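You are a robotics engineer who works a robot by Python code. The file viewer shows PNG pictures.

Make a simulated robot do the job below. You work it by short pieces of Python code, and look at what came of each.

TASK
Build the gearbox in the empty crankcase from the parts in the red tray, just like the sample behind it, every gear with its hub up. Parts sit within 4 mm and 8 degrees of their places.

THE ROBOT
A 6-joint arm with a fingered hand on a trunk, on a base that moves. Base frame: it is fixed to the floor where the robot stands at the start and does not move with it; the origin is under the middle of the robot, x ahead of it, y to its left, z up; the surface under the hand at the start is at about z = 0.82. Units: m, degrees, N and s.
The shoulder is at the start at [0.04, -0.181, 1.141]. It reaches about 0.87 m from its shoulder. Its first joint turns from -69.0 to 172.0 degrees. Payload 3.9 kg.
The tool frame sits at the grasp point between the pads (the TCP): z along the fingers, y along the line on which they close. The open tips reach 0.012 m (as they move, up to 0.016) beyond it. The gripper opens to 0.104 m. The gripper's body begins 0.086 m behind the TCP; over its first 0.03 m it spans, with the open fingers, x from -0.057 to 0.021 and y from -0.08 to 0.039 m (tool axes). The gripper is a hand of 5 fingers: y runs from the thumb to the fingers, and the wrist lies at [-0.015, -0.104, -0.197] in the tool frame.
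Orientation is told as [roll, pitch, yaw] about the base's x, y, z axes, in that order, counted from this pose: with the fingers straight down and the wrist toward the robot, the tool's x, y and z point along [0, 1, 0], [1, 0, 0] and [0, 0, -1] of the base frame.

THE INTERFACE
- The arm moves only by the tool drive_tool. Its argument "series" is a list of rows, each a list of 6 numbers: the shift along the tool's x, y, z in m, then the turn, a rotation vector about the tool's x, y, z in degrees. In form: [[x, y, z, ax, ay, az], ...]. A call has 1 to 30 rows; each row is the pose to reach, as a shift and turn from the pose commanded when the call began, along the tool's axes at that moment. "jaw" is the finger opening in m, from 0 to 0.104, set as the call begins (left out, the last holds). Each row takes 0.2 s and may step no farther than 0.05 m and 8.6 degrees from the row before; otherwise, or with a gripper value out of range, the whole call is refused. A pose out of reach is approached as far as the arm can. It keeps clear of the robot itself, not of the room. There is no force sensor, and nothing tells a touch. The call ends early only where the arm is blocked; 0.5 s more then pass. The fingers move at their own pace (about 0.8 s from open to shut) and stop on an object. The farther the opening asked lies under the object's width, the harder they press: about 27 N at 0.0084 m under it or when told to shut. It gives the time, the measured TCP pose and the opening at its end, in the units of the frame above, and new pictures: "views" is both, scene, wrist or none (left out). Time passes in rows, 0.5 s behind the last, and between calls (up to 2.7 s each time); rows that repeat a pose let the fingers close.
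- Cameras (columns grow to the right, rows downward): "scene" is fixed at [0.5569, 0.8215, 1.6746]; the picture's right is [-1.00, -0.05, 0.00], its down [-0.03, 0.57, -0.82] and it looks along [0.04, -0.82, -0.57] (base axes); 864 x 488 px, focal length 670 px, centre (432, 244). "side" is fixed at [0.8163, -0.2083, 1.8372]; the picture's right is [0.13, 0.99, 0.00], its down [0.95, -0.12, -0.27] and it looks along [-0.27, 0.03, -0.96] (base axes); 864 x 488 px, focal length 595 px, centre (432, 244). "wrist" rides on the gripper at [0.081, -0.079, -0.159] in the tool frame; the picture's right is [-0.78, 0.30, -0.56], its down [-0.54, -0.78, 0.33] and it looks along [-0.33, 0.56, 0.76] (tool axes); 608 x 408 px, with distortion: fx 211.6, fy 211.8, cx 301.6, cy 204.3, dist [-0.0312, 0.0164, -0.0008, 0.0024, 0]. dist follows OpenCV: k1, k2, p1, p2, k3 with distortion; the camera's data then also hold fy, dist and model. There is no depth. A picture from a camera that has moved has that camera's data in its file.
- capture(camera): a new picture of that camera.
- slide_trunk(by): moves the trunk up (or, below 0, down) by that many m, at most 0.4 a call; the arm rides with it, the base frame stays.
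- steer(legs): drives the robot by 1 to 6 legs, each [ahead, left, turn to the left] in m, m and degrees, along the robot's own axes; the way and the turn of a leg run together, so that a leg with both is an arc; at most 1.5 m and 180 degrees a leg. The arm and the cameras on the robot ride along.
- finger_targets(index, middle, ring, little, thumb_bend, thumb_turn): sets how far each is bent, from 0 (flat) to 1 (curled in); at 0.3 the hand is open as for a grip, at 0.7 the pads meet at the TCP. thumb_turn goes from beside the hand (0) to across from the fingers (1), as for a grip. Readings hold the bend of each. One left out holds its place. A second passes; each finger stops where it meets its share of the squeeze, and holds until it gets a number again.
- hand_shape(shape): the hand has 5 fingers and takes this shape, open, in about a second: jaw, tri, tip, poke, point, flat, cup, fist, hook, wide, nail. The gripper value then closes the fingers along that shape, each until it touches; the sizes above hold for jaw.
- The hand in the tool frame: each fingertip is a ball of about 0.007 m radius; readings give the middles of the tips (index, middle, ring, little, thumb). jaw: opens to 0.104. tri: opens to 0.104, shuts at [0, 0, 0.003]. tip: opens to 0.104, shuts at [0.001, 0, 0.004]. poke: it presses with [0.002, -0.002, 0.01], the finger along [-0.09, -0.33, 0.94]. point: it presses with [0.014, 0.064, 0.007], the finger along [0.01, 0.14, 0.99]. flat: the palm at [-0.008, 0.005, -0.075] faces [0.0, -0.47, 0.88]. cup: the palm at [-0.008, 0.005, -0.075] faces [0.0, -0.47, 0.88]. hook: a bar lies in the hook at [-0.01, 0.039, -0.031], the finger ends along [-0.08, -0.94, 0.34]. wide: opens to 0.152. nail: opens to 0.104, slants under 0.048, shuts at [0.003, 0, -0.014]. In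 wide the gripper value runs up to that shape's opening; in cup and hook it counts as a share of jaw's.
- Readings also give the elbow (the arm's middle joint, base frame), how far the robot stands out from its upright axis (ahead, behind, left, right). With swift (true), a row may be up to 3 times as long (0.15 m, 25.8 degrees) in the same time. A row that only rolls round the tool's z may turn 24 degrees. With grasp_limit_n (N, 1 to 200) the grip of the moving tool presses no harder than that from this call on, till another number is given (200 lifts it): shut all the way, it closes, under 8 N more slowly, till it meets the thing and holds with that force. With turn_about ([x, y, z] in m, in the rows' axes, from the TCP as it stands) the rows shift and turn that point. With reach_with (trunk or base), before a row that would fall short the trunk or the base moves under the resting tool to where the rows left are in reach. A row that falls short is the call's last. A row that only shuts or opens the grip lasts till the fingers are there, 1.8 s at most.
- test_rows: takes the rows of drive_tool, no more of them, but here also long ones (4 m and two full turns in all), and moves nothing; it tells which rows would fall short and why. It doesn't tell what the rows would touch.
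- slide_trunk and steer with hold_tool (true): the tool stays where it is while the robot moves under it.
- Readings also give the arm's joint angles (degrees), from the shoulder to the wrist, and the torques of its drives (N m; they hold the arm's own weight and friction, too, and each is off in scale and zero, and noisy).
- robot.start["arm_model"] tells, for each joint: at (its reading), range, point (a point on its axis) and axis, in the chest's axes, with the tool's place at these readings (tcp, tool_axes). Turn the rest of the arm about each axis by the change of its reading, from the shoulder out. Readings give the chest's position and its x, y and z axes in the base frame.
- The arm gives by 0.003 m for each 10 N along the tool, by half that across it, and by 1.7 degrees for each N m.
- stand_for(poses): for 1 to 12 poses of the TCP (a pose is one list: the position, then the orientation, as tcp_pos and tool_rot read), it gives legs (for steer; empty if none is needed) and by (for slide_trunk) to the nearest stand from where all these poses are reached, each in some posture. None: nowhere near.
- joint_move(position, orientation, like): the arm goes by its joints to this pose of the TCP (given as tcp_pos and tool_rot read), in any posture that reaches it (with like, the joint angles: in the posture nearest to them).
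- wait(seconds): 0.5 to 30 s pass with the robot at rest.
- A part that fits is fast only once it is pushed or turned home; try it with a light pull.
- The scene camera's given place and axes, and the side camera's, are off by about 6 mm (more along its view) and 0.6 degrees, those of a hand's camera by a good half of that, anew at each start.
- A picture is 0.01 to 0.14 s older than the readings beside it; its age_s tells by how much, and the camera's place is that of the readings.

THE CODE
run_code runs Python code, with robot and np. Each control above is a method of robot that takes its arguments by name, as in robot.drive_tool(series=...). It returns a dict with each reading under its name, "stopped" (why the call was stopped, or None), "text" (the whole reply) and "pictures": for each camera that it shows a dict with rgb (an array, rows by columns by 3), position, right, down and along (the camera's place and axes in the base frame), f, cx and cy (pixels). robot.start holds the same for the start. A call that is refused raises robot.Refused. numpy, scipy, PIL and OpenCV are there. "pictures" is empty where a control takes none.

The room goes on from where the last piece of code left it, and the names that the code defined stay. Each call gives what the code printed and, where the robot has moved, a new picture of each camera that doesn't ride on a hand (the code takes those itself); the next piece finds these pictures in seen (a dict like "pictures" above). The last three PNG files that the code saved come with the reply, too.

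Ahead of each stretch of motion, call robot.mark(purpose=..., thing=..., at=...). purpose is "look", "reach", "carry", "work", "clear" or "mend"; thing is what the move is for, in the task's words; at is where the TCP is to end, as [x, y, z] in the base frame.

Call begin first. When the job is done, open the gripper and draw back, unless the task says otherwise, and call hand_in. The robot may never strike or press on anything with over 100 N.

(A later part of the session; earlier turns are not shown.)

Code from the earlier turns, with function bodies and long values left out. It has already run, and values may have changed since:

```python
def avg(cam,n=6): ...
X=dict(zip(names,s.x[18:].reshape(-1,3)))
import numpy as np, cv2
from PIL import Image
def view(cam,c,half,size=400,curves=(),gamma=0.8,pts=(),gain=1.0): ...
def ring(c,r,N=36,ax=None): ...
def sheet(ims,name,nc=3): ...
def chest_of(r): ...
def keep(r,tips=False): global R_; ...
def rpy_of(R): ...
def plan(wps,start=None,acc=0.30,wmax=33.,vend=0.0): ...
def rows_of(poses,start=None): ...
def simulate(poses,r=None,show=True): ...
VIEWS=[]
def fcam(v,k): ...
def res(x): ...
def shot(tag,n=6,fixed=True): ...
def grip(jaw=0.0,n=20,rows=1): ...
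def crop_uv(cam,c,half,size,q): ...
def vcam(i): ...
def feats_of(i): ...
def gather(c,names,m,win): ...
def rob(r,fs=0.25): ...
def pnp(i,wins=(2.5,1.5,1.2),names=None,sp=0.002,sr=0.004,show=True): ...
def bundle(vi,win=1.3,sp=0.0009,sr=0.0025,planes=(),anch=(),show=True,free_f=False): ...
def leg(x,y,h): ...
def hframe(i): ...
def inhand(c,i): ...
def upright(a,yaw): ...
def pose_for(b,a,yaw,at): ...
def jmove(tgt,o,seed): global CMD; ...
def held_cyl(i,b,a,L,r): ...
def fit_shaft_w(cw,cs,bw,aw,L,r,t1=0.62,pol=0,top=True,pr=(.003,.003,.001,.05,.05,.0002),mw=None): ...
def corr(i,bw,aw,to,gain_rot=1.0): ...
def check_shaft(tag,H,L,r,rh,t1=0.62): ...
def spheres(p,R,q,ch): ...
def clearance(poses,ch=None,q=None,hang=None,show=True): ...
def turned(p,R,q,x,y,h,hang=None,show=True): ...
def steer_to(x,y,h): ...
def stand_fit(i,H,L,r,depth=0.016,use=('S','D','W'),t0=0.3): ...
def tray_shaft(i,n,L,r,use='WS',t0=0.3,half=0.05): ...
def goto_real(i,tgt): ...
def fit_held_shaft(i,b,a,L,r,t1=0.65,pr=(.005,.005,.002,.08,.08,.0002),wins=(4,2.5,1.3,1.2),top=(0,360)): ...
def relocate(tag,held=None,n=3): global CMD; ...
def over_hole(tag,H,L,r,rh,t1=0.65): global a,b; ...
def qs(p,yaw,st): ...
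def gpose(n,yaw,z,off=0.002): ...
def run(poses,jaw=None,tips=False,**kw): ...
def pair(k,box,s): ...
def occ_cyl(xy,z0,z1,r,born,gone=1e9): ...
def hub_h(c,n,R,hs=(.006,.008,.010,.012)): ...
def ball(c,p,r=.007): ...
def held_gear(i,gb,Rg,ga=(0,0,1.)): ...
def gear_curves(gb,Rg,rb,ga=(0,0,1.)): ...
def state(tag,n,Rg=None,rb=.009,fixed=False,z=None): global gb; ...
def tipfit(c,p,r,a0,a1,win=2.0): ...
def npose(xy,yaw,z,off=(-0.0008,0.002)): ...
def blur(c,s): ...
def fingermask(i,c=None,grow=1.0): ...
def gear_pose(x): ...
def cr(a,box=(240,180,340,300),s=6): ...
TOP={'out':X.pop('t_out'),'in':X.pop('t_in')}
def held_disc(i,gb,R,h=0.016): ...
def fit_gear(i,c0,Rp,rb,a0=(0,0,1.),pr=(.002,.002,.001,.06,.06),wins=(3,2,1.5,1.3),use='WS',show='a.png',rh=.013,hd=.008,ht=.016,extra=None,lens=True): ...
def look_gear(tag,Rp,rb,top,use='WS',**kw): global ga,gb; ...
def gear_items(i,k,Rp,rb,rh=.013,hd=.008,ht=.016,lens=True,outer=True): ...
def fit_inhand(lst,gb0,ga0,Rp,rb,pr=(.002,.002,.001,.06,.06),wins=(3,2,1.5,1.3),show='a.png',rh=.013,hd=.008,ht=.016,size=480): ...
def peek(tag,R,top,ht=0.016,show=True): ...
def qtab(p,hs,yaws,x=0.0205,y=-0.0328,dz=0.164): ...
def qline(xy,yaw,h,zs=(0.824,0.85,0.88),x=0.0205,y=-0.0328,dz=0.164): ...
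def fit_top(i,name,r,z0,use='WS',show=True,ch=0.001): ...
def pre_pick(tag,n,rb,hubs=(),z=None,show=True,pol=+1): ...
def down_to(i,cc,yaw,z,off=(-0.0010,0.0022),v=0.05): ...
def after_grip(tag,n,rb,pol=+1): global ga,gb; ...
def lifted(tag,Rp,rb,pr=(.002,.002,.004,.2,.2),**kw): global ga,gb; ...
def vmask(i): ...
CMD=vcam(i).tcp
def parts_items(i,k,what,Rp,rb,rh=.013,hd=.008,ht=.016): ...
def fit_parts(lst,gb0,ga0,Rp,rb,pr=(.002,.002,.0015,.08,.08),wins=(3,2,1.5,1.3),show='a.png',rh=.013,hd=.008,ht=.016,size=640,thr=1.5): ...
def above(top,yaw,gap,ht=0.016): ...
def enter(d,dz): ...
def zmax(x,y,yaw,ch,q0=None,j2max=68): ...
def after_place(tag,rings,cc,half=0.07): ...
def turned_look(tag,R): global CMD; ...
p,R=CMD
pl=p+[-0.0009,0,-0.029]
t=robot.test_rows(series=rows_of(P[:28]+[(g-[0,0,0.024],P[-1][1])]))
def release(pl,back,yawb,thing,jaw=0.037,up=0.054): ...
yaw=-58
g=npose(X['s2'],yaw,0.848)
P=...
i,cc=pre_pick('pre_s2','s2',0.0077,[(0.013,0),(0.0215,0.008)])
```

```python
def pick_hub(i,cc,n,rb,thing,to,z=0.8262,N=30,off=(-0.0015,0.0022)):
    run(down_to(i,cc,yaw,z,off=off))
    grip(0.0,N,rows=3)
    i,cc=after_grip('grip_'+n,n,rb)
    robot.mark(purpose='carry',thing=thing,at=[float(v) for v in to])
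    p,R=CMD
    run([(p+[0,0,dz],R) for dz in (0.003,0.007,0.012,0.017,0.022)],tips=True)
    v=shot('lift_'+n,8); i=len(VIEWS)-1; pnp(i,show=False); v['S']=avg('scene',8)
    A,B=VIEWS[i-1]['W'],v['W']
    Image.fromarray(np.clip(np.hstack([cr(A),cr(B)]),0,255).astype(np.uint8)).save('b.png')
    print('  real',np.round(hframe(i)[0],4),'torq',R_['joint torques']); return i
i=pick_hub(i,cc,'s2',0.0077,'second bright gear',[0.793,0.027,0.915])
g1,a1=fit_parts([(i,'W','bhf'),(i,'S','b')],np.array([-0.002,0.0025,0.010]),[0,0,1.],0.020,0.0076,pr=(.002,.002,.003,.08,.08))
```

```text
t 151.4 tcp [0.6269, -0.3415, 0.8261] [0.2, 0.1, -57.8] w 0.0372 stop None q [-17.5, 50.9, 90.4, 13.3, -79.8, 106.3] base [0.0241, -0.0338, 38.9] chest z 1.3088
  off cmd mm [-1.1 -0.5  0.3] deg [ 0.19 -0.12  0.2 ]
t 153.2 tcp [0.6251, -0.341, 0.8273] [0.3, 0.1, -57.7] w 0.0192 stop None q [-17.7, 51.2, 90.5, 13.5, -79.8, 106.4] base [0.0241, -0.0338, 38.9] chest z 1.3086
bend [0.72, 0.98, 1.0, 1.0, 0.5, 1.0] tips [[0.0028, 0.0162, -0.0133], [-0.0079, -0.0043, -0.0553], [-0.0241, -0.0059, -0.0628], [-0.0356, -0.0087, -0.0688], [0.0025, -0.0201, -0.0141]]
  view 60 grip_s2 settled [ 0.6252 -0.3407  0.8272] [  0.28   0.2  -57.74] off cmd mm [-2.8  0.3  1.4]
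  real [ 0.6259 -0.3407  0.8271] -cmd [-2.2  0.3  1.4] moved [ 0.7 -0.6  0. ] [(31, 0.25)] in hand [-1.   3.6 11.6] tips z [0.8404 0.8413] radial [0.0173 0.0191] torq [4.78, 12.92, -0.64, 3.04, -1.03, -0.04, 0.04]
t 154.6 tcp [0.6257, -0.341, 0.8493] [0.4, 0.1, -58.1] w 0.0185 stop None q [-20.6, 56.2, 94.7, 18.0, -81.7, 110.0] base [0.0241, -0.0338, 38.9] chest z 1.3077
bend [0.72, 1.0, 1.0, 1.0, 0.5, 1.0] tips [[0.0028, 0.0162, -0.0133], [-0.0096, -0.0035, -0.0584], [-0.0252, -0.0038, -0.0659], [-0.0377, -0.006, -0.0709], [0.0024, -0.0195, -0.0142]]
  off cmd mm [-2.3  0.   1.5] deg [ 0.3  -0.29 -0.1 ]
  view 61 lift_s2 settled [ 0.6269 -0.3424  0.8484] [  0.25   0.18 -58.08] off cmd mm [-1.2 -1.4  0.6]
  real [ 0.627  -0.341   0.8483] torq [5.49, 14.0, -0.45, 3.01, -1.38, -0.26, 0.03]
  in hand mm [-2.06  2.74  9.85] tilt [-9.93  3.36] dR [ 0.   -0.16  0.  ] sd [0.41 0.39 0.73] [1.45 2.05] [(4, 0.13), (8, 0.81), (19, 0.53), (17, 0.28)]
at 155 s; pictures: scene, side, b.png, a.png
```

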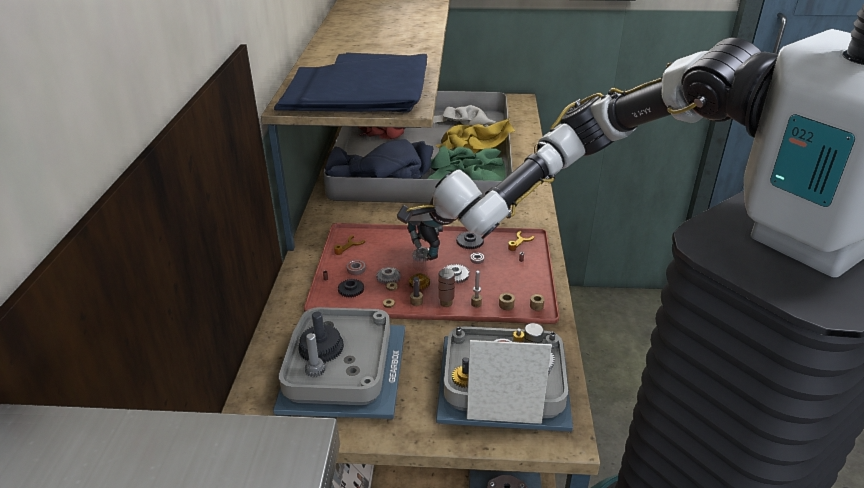

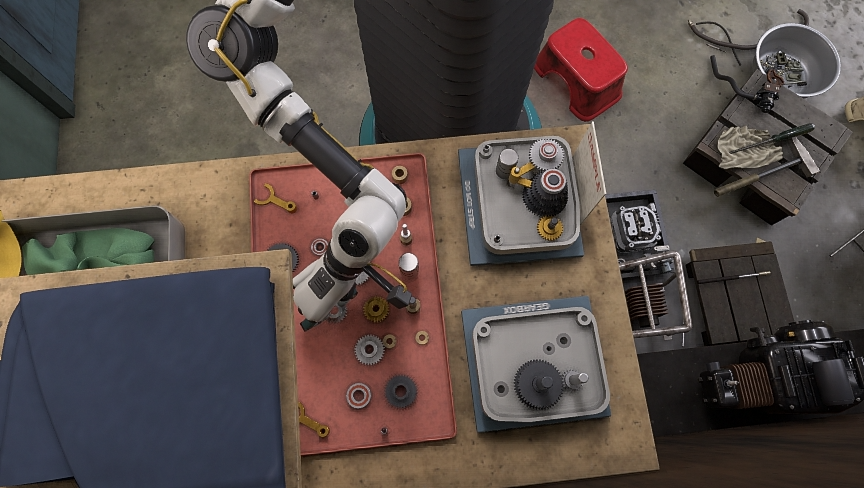

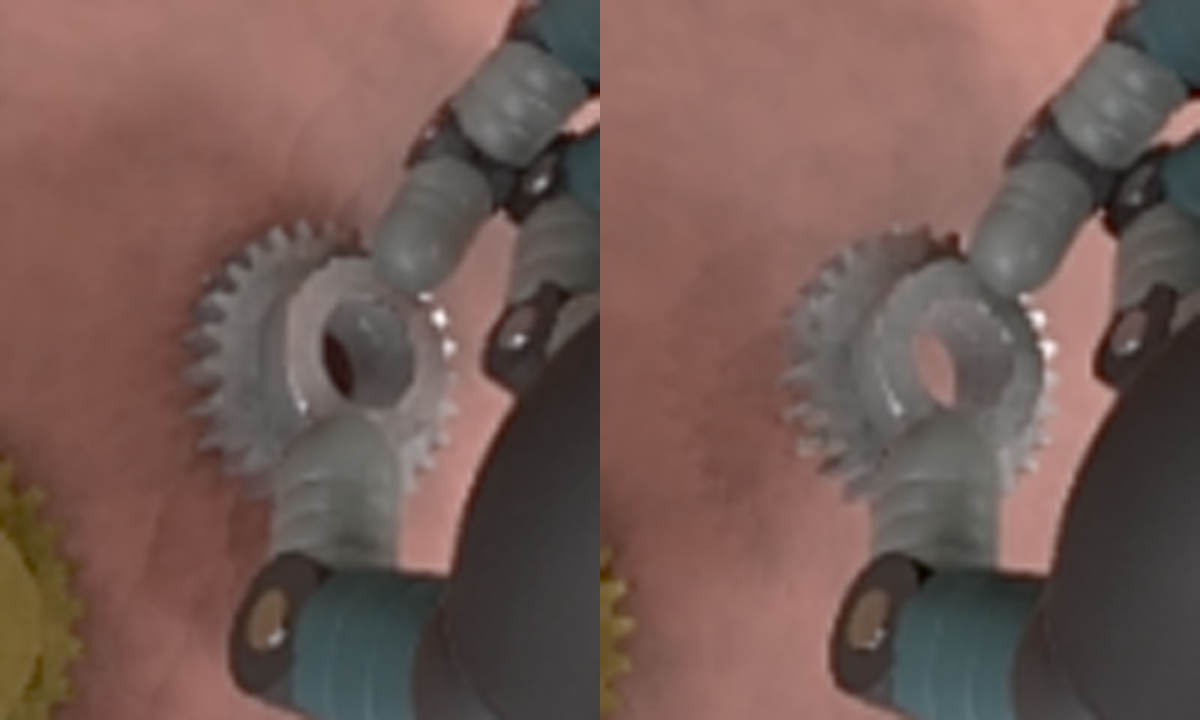

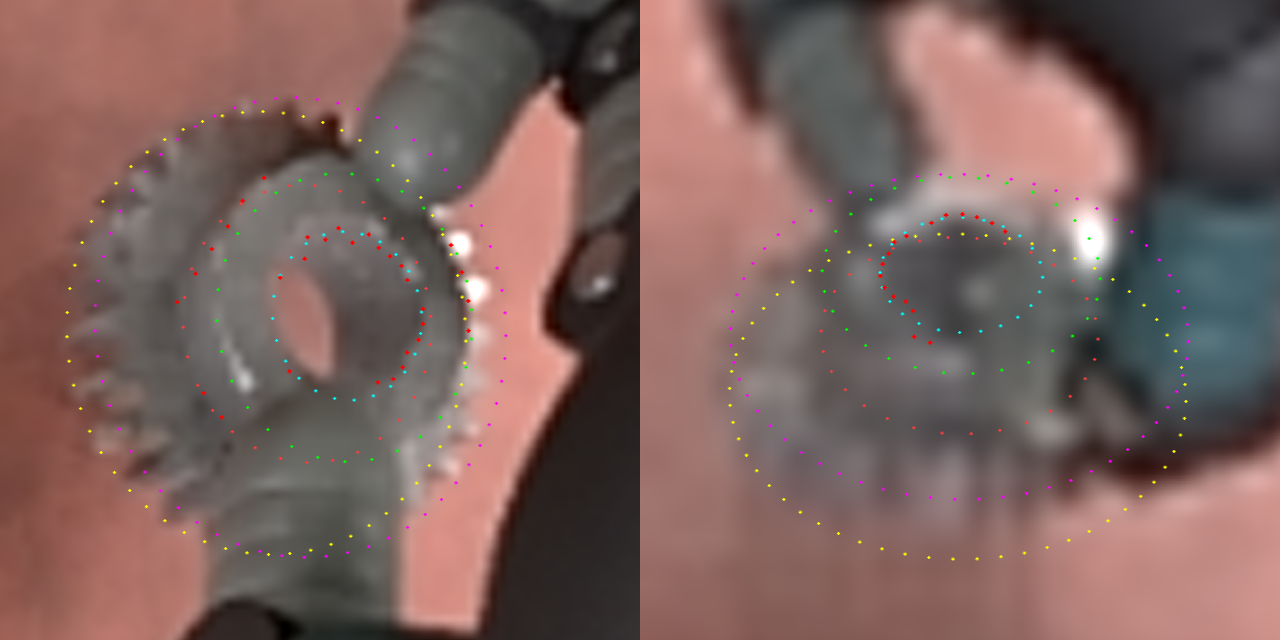

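```python
gb=np.array([-0.0012,0.0034,0.010]); ga=np.array([0,0,1.])
p,R=CMD; pc,Rc=above(TOP['in'],25,0.008); pc=pc+[0.001,0.0015,-0.001]
P=plan([(p+[0.006,0.008,0.022],-56,0.07,0.012),([0.675,-0.275,0.908],-48,0.15,0.04),([0.745,-0.11,0.975],-10,0.16,0.06),(pc+[0,0,0.018],Rc,0.13,0.010),(pc,Rc,0.03)],acc=0.2)
q=clearance(P,hang=(0,0.022)); t=robot.test_rows(series=rows_of(P[:30])); print(t['text'][:60]); assert 'every row' in t['text']
run(P,tips=True)
def over(tag,R,top):
    i=peek(tag,R,top,show=False); VIEWS[i]['S']=avg('scene',8); A,B=VIEWS[i-1]['W'],VIEWS[i]['W']
    Image.fromarray(np.clip(np.hstack([cr(A),cr(B)]),0,255).astype(np.uint8)).save('b.png'); return i
i=over('s2_over',0.022,TOP['in'])
g1,a1=fit_parts([(i,'W','bhf'),(i,'S','bh')],gb,ga,0.020,0.0076,pr=(.002,.002,.002,.08,.08))
pt,RH=hframe(i); print('with new fit',np.round((pt+RH@(g1-0.016*a1)-TOP['in'])*1000,2))
```

```text
rows 20 err 0.0 qmin [-19.  20.  57.   5. -89.   3.] qmax [ 46.  57.  96.  19. -66. 108.] qend [ 45.  20.  57.  13. -66.   3.] near {}
every row is in reach
fingertips at the last pose, as now be
t 159.8 tcp [0.7937, 0.0255, 0.957] [0.0, -0.3, 24.7] w 0.018 stop None q [44.1, 20.7, 59.6, 13.1, -67.4, 3.3] base [0.0241, -0.0338, 38.9] chest z 1.3088
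bend [0.72, 1.0, 1.0, 1.0, 0.5, 1.0] tips [[0.0028, 0.0162, -0.0133], [-0.0096, -0.0035, -0.0584], [-0.0252, -0.0038, -0.0659], [-0.0377, -0.006, -0.0709], [0.0024, -0.0195, -0.0142]]
  off cmd mm [-0.9 -1.6  2.5] deg [ 0.13 -0.27 -0.3 ]
  view 62 s2_over settled [0.7943 0.0271 0.9566] [-0.09 -0.17 24.81] off cmd mm [-0.3 -0.   2.1]
  real [0.7943 0.027  0.956 ] -cmd mm [-0.3 -0.1  1.5] bottom-top mm [0.7  1.37 8.54] axis [-0.2 -0. ] torq [19.61, 6.17, -0.66, 7.98, -0.91, 0.87, 0.06]
  in hand mm [-1.55  4.32 10.99] tilt [-0.59  5.15] dR [ 0.   -0.17  0.  ] sd [0.15 0.17 0.26] [1.94 1.5 ] [(6, 0.5), (7, 0.35), (21, 0.28), (4, 0.81), (32, 0.3)]
with new fit [0.74 0.83 9.59]
at 160 s; pictures: scene, side, b.png, a.png
```

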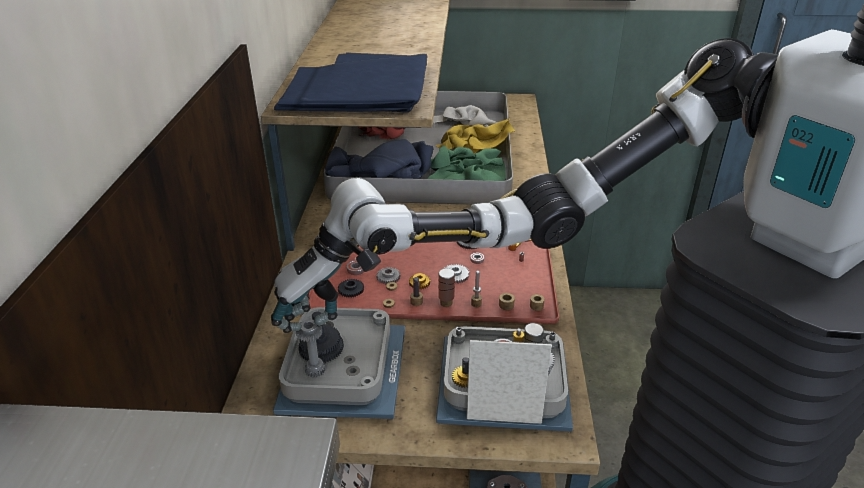

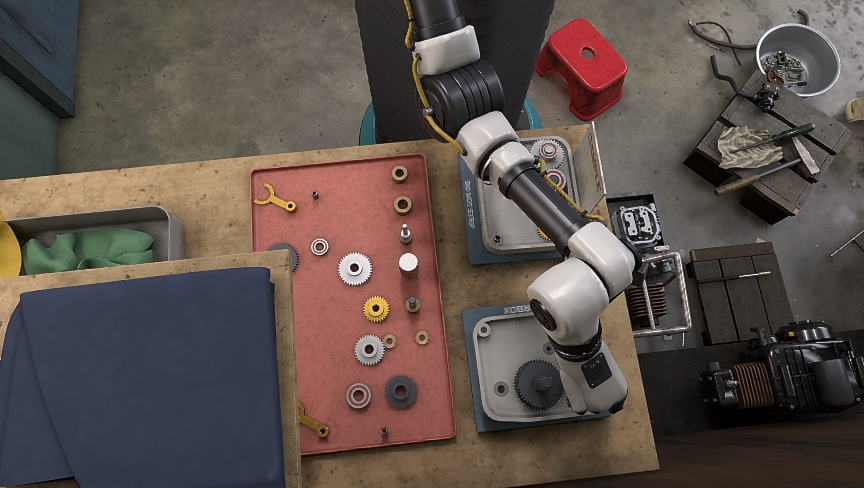

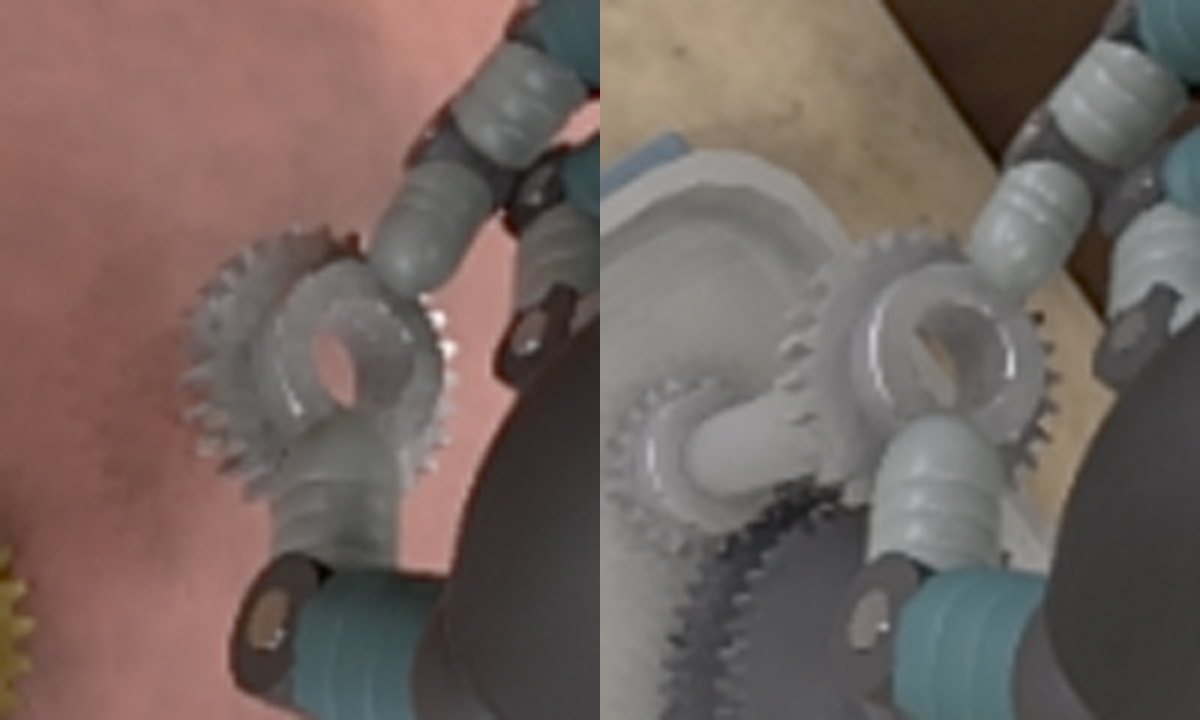

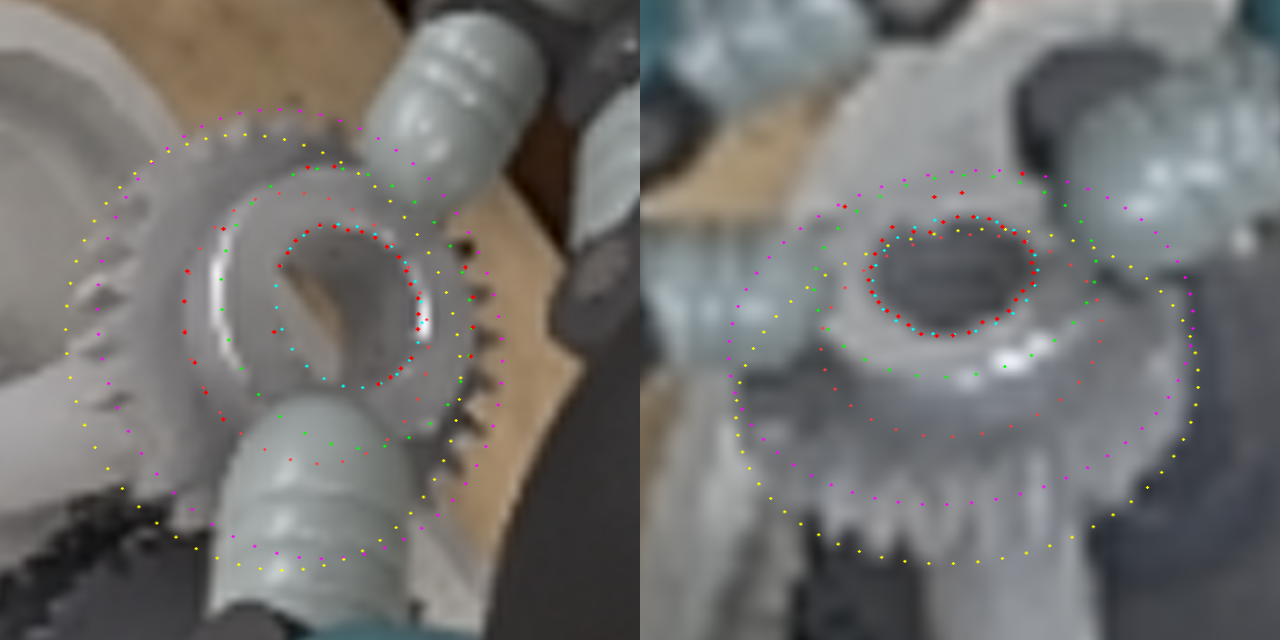

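```python
g1,a1=fit_parts([(61,'W','lo'),(i,'W','bof'),(i,'S','bo')],g1,a1,0.020,0.0076,pr=(.002,.002,.002,.08,.08),wins=(2,1.5,1.3))
pt,RH=hframe(i); print('with new fit',np.round((pt+RH@(g1-0.016*a1)-TOP['in'])*1000,2))
```

```text
in hand mm [-1.51  4.29 11.02] tilt [-2.22  3.87] dR [-0.14 -0.15  0.5 ] sd [0.12 0.15 0.24] [0.52 0.58] [(6, 0.23), (18, 0.62), (10, 0.18), (10, 0.06), (8, 0.88), (8, 0.82), (4, 0.46), (23, 0.45), (6, 0.5), (25, 0.38), (32, 0.28)]
with new fit [1.05 1.33 9.61]
at 160 s; pictures: a.png
```

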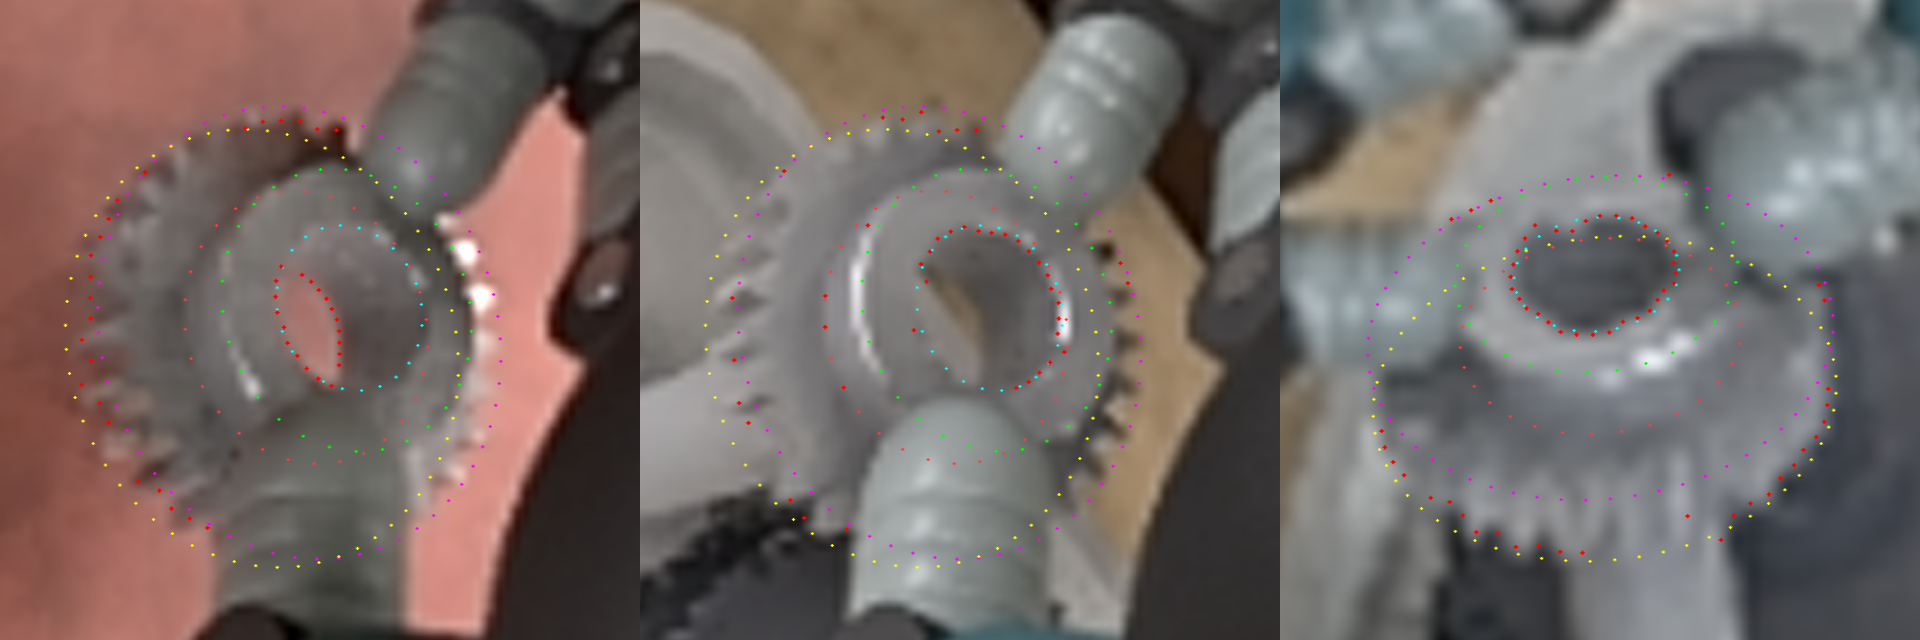

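```python
gb,ga=g1,a1
def near(i,top,gap=0.0025,ht=0.016,bias=(0,0,0),gain=0.9):
    pt,RH=hframe(i); pc,Rc=corr(i,pt+RH@(gb-ht*ga),RH@ga,np.asarray(top)+[0,0,gap]+np.array(bias),gain)
    return run(plan([(pc+[0,0,0.004],Rc,0.03,0.003),(pc,Rc,0.02)]))
near(i,TOP['in'],bias=(0,-0.001,0))
i=peek('s2_near',0.022,TOP['in'])
```

```text
t 160.6 tcp [0.7925, 0.0221, 0.949] [3.6, 2.0, 25.0] w 0.018 stop None q [45.4, 22.1, 56.5, 18.0, -68.0, 2.6] base [0.0241, -0.0338, 38.9] chest z 1.3088
  off cmd mm [-1.4 -2.5  1.9] deg [ 0.1  -0.15 -0.07]
  view 63 s2_near settled [0.7935 0.0232 0.9489] [ 3.77  2.1  24.98] off cmd mm [-0.3 -1.4  1.8]
  real [0.793  0.0235 0.9486] -cmd mm [-0.8 -1.1  1.5] bottom-top mm [-0.53 -1.98  2.44] axis [-0.2  0.1] torq [20.28, 6.37, -0.61, 7.62, -0.81, 0.74, 0.02]
at 161 s; pictures: scene, side, b.png
```

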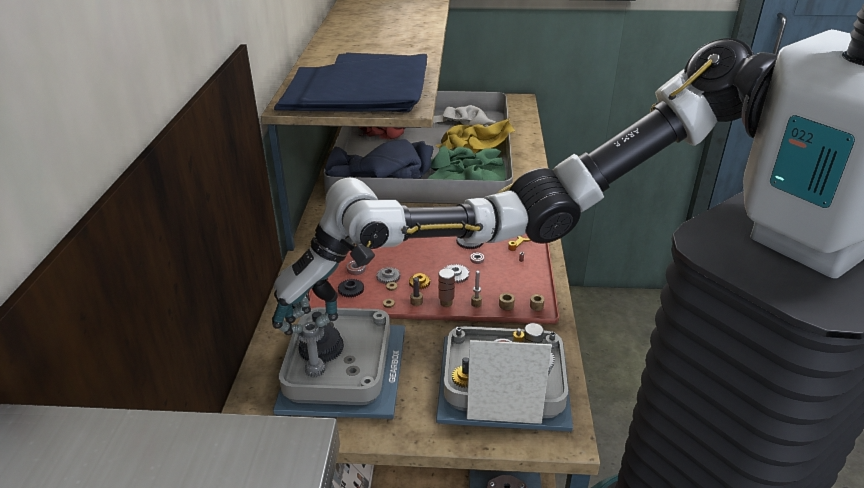

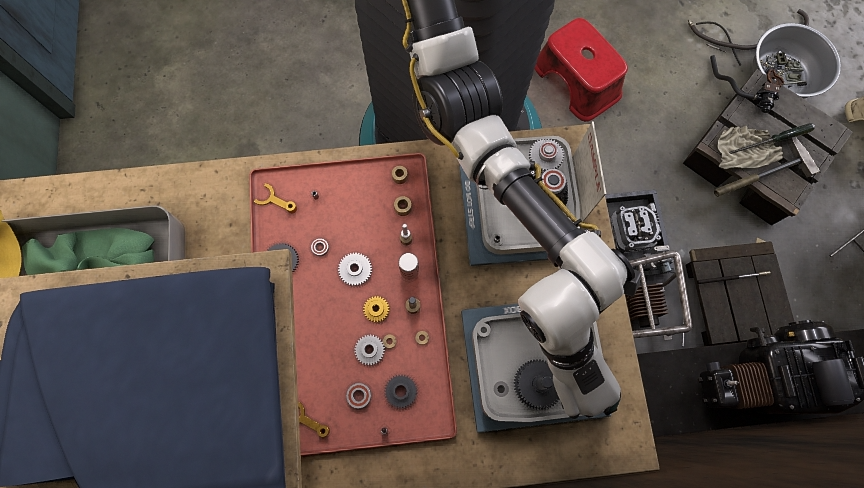

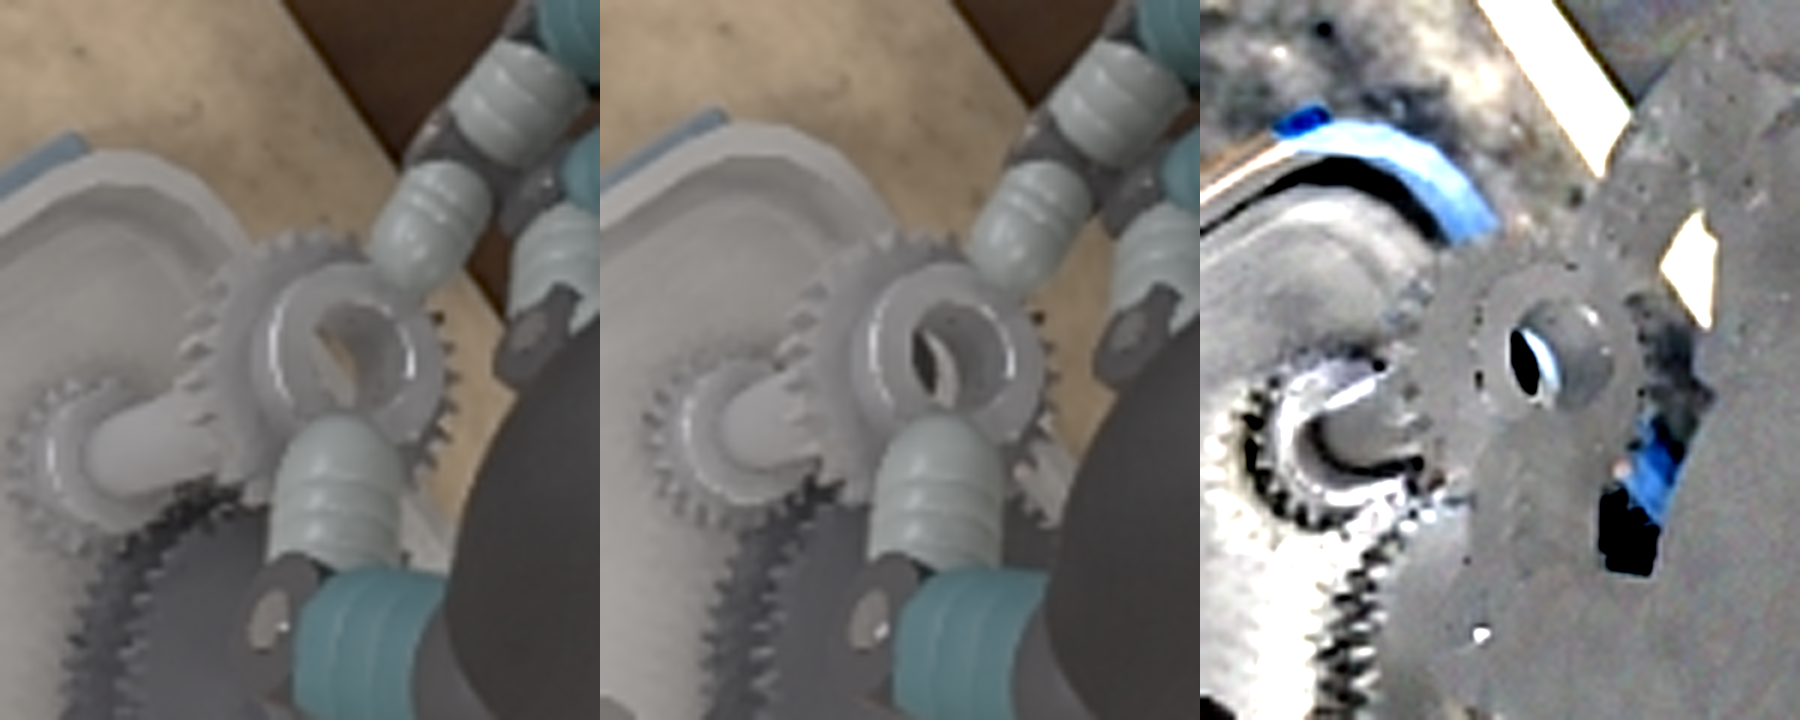

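```python
enter((0.0004,0.0016),0.009)
i=peek('s2_enter',0.022,TOP['in'])
```

```text
t 161.5 tcp [0.7941, 0.025, 0.9401] [3.7, 2.1, 25.1] w 0.018 stop None q [45.5, 21.7, 54.6, 17.8, -66.3, 2.2] base [0.0241, -0.0338, 38.9] chest z 1.3088
  off cmd mm [-0.2 -1.2  2. ] deg [ 0.15 -0.02  0.03]
  view 64 s2_enter settled [0.7927 0.0251 0.9381] [ 3.69  2.21 24.95] off cmd mm [-1.6 -1.1 -0.1]
  real [0.7935 0.0253 0.9389] -cmd mm [-0.7 -0.9  0.7] bottom-top mm [-0.03 -0.19 -7.3 ] axis [-0.2  0.2] torq [20.16, 5.65, -0.55, 7.9, -0.93, 0.91, 0.02]
at 162 s; pictures: scene, side, b.png
```

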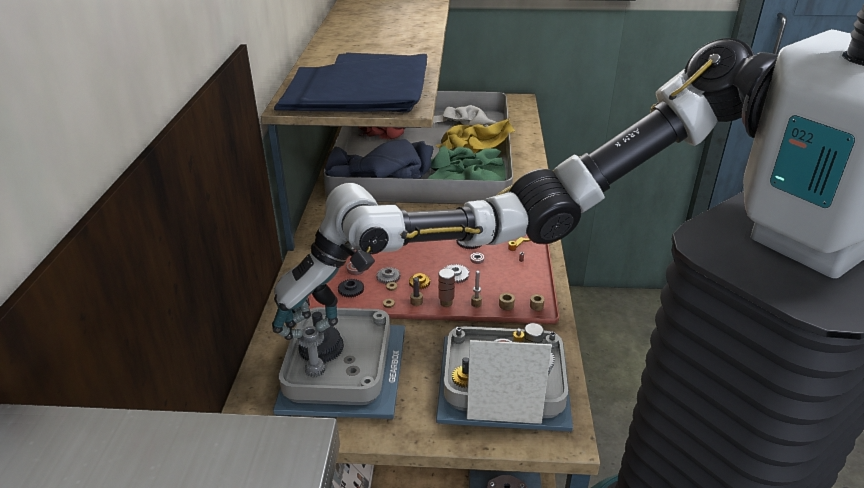

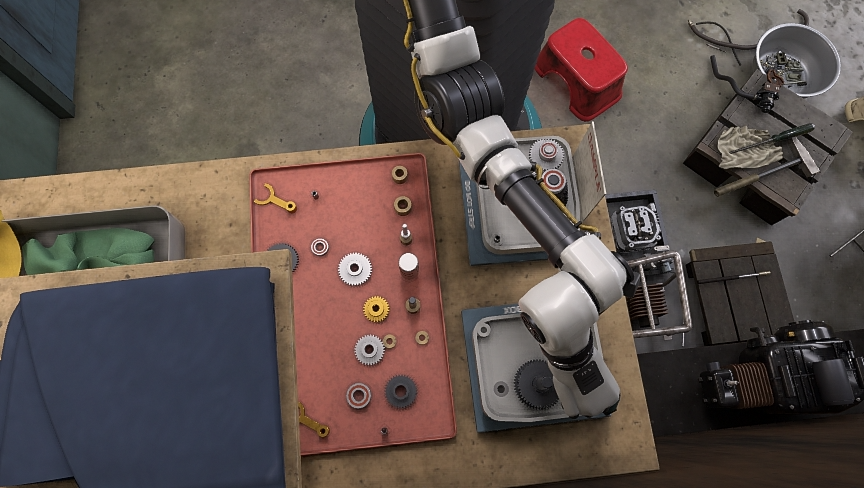

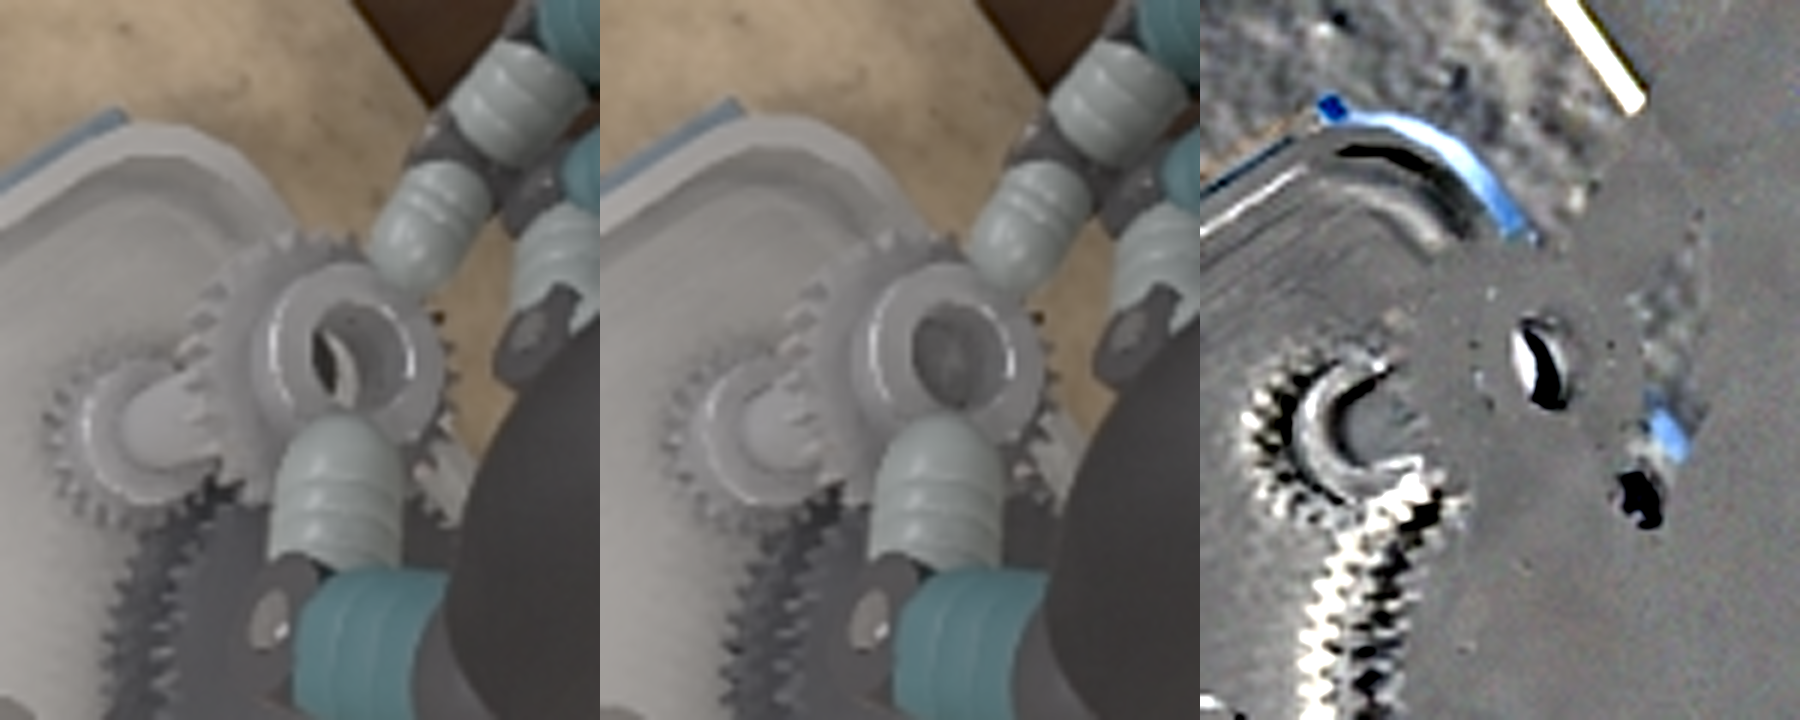

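```python
ch=chest_of(R_)
for yaw_ in (0,-15,-30,-40):
    print('yaw',yaw_)
    for y in (-0.12,-0.16,-0.205):
        print('  y',y,[ (lambda z:'  - ' if z is None else '%.2f'%z)(zmax(x,y,yaw_,ch,np.array([-10,30,110,0,-80,70.]))) for x in (0.515,0.55,0.59,0.63,0.67)])
qtab([0.515,-0.205,0.885],(34,38.9),(-45,-30,-15,0))
qtab([0.737,0.002,0.905],(34,38.9),(-60,-45,-30,-15,0,30,60,90))
v=VIEWS[64]; cS=None
cs,cd=fcam(v,'S'),fcam(VIEWS[59],'D'); cw=vcam(44)
rodc=np.array([0.515,-0.205,0.865])
sheet([view(cs,rodc,0.055,500,[],gain=1.2),view(fcam(VIEWS[50],'D'),rodc,0.04,500,[],gain=1.2),view(vcam(52),rodc,0.06,500,[],gain=1.3)],'a.png',3)
cd=fcam(VIEWS[45],'D'); print([k for k in VIEWS[46] if k in 'SD'])
sheet([view(fcam(VIEWS[46],'D'),np.array([0.47,0.02,0.91]),0.10,900,[],gain=1.3)],'b.png',1)
```

```text
yaw 0
  y -0.12 ['0.97', '0.98', '1.00', '1.00', '1.00']
  y -0.16 ['0.91', '0.91', '0.93', '0.95', '1.00']
  y -0.205 ['0.86', '0.86', '0.87', '0.89', '0.92']
yaw -15
  y -0.12 ['1.00', '1.00', '1.00', '1.00', '1.00']
  y -0.16 ['0.95', '0.96', '0.98', '1.00', '1.00']
  y -0.205 ['0.88', '0.89', '0.90', '0.93', '0.96']
yaw -30
  y -0.12 ['0.96', '0.97', '0.98', '1.00', '1.00']
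  y -0.16 ['0.97', '0.99', '1.00', '1.00', '1.00']
  y -0.205 ['0.92', '0.93', '0.94', '0.98', '1.00']
yaw -40
  y -0.12 ['0.93', '0.94', '0.95', '0.98', '1.00']
  y -0.16 ['0.93', '0.94', '0.96', '0.98', '1.00']
  y -0.205 ['0.95', '0.96', '0.98', '1.00', '1.00']
 h 34 [(-45, [-11, 23, 117, -14, -100, 82]), (-30, [-18, 30, 121, -7, -90, 76]), (-15, [-26, 40, 123, 0, -78, 73]), (0, [-36, 55, 124, 6, -63, 75])]
 h 38.9 [(-45, [-20, 34, 121, -5, -101, 95]), (-30, [-29, 43, 124, 0, -89, 93]), (-15, [-43, 61, 126, 4, -72, 100]), (0, None)]
 h 34 [(-60, None), (-45, [49, 4, 38, -34, -79, 81]), (-30, [43, 5, 50, -29, -75, 64]), (-15, [38, 7, 59, -21, -71, 48]), (0, [36, 10, 64, -10, -68, 32]), (30, [35, 17, 68, 16, -66, -3]), (60, [42, 22, 57, 39, -71, -40]), (90, None)]
 h 38.9 [(-60, [52, 8, 31, -32, -86, 95]), (-45, [44, 9, 47, -30, -83, 80]), (-30, [38, 11, 57, -24, -79, 65]), (-15, [34, 13, 65, -16, -74, 50]), (0, [31, 16, 70, -6, -70, 35]), (30, [29, 24, 74, 20, -66, 2]), (60, [35, 29, 64, 44, -71, -35]), (90, None)]
['S', 'D']
at 162 s; pictures: a.png, b.png
```

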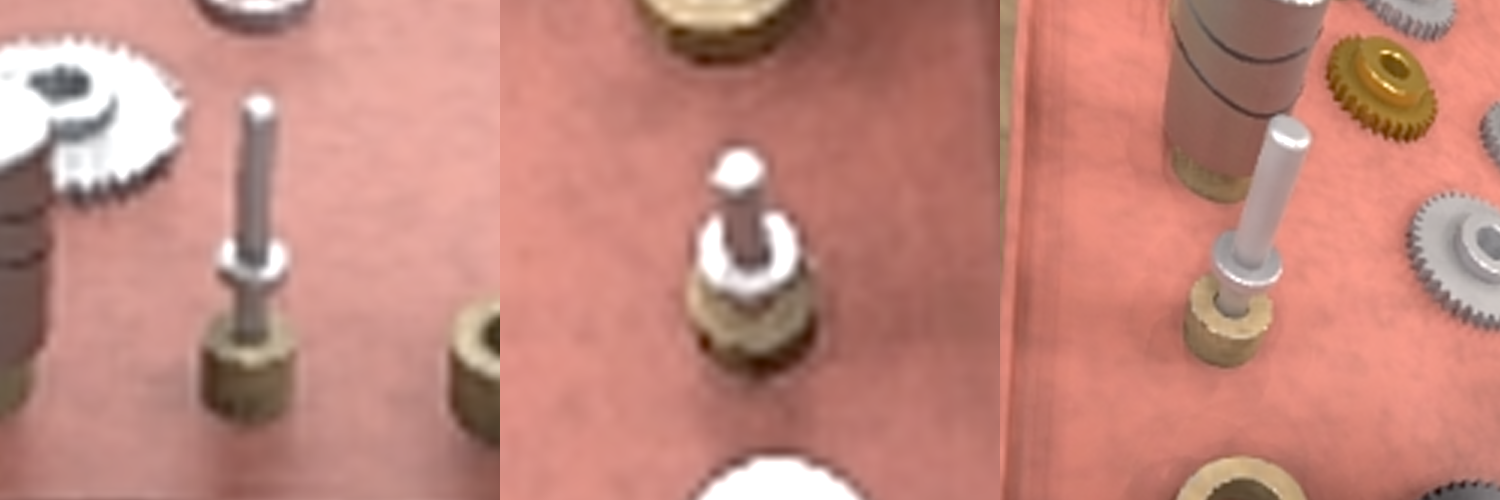

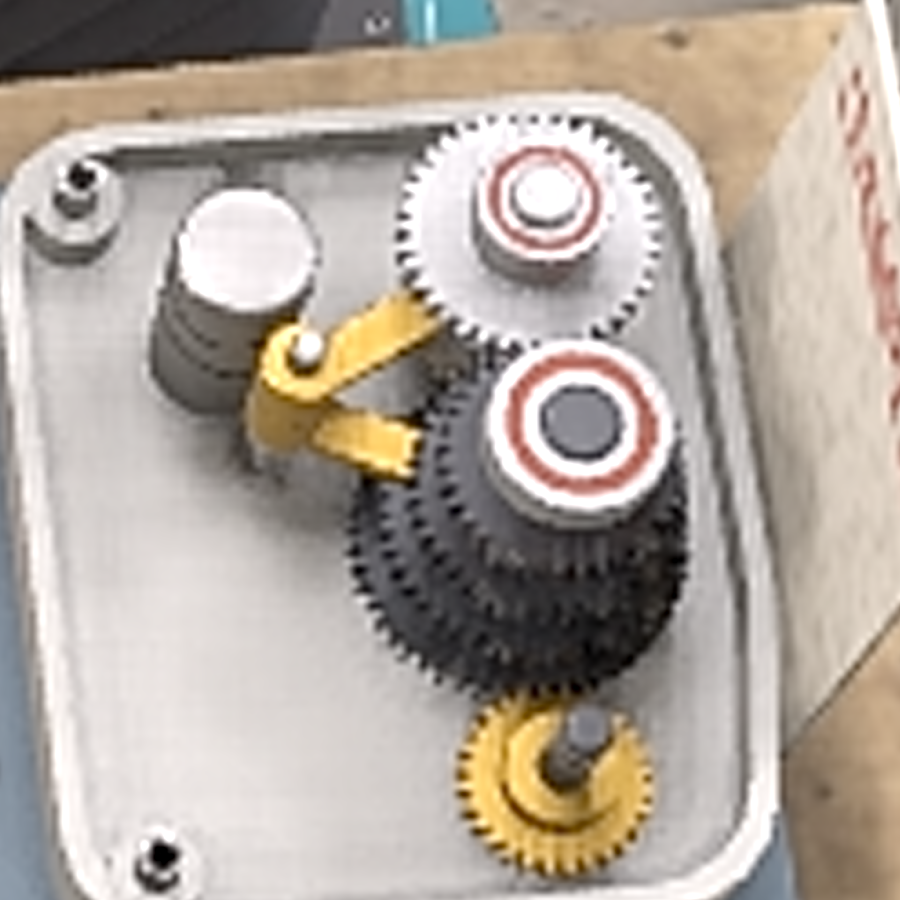

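```python
p,R=CMD
release(p+[0,0,-0.0225],[0.735,-0.02,0.972],-2,'second bright gear')
occ_cyl(TOP['in'],0.881,0.898,0.023,len(VIEWS))
cc=np.r_[X['h_in'][:2],0.8653+0.032]
i=after_place('after_s2',[ring(cc,.013),ring(cc-[0,0,.008],.0215,40),ring(TOP['out'],.009,20),ring(TOP['in'],.0075,20)],cc+[0,-0.015,0.005],0.06)
```

```text
t 162.7 tcp [0.7925, 0.0239, 0.9164] [3.7, 2.1, 25.1] w 0.018 stop None q [45.3, 21.2, 50.9, 17.8, -62.4, 1.3] base [0.0241, -0.0338, 38.9] chest z 1.3088
  off cmd mm [-1.8 -2.3  0.8] deg [ 0.15 -0.02  0.03]
t 165.8 tcp [0.7337, -0.0216, 0.9771] [0.0, -0.2, -1.8] w 0.0375 stop None q [30.5, 20.5, 83.6, -2.9, -83.8, 34.6] base [0.0241, -0.0338, 38.9] chest z 1.3077
bend [0.66, 0.93, 0.95, 0.96, 0.45, 1.0] tips [[0.0022, 0.0257, -0.0142], [-0.0092, -0.0036, -0.0468], [-0.0256, -0.0065, -0.0552], [-0.0361, -0.0084, -0.0621], [0.0013, -0.0258, -0.0149]]
  off cmd mm [-1.3 -1.6  5.1] deg [-0.01 -0.2   0.2 ]
  view 65 after_s2 settled [ 0.7343 -0.0212  0.9758] [-0.08 -0.12 -1.84] off cmd mm [-0.7 -1.2  3.8]
  pnp 65 mm [-0.28 -0.32 -0.97] deg [-0.04 -0.21 -0.08] sd [0.19 0.12 0.3 ] {'h_kick': (23, 0.08), 'h_rod': (32, 0.09), 'h_drum': (32, 0.08), 'h_dA': (14, 0.13), 'h_dB': (32, 0.08), 'gold': (32, 0.07), 'ringA': (32, 0.08), 'ringB': (32, 0.06), 'bL': (10, 0.22), 's3b': (32, 0.15)}
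at 166 s; pictures: scene, side, a.png
```

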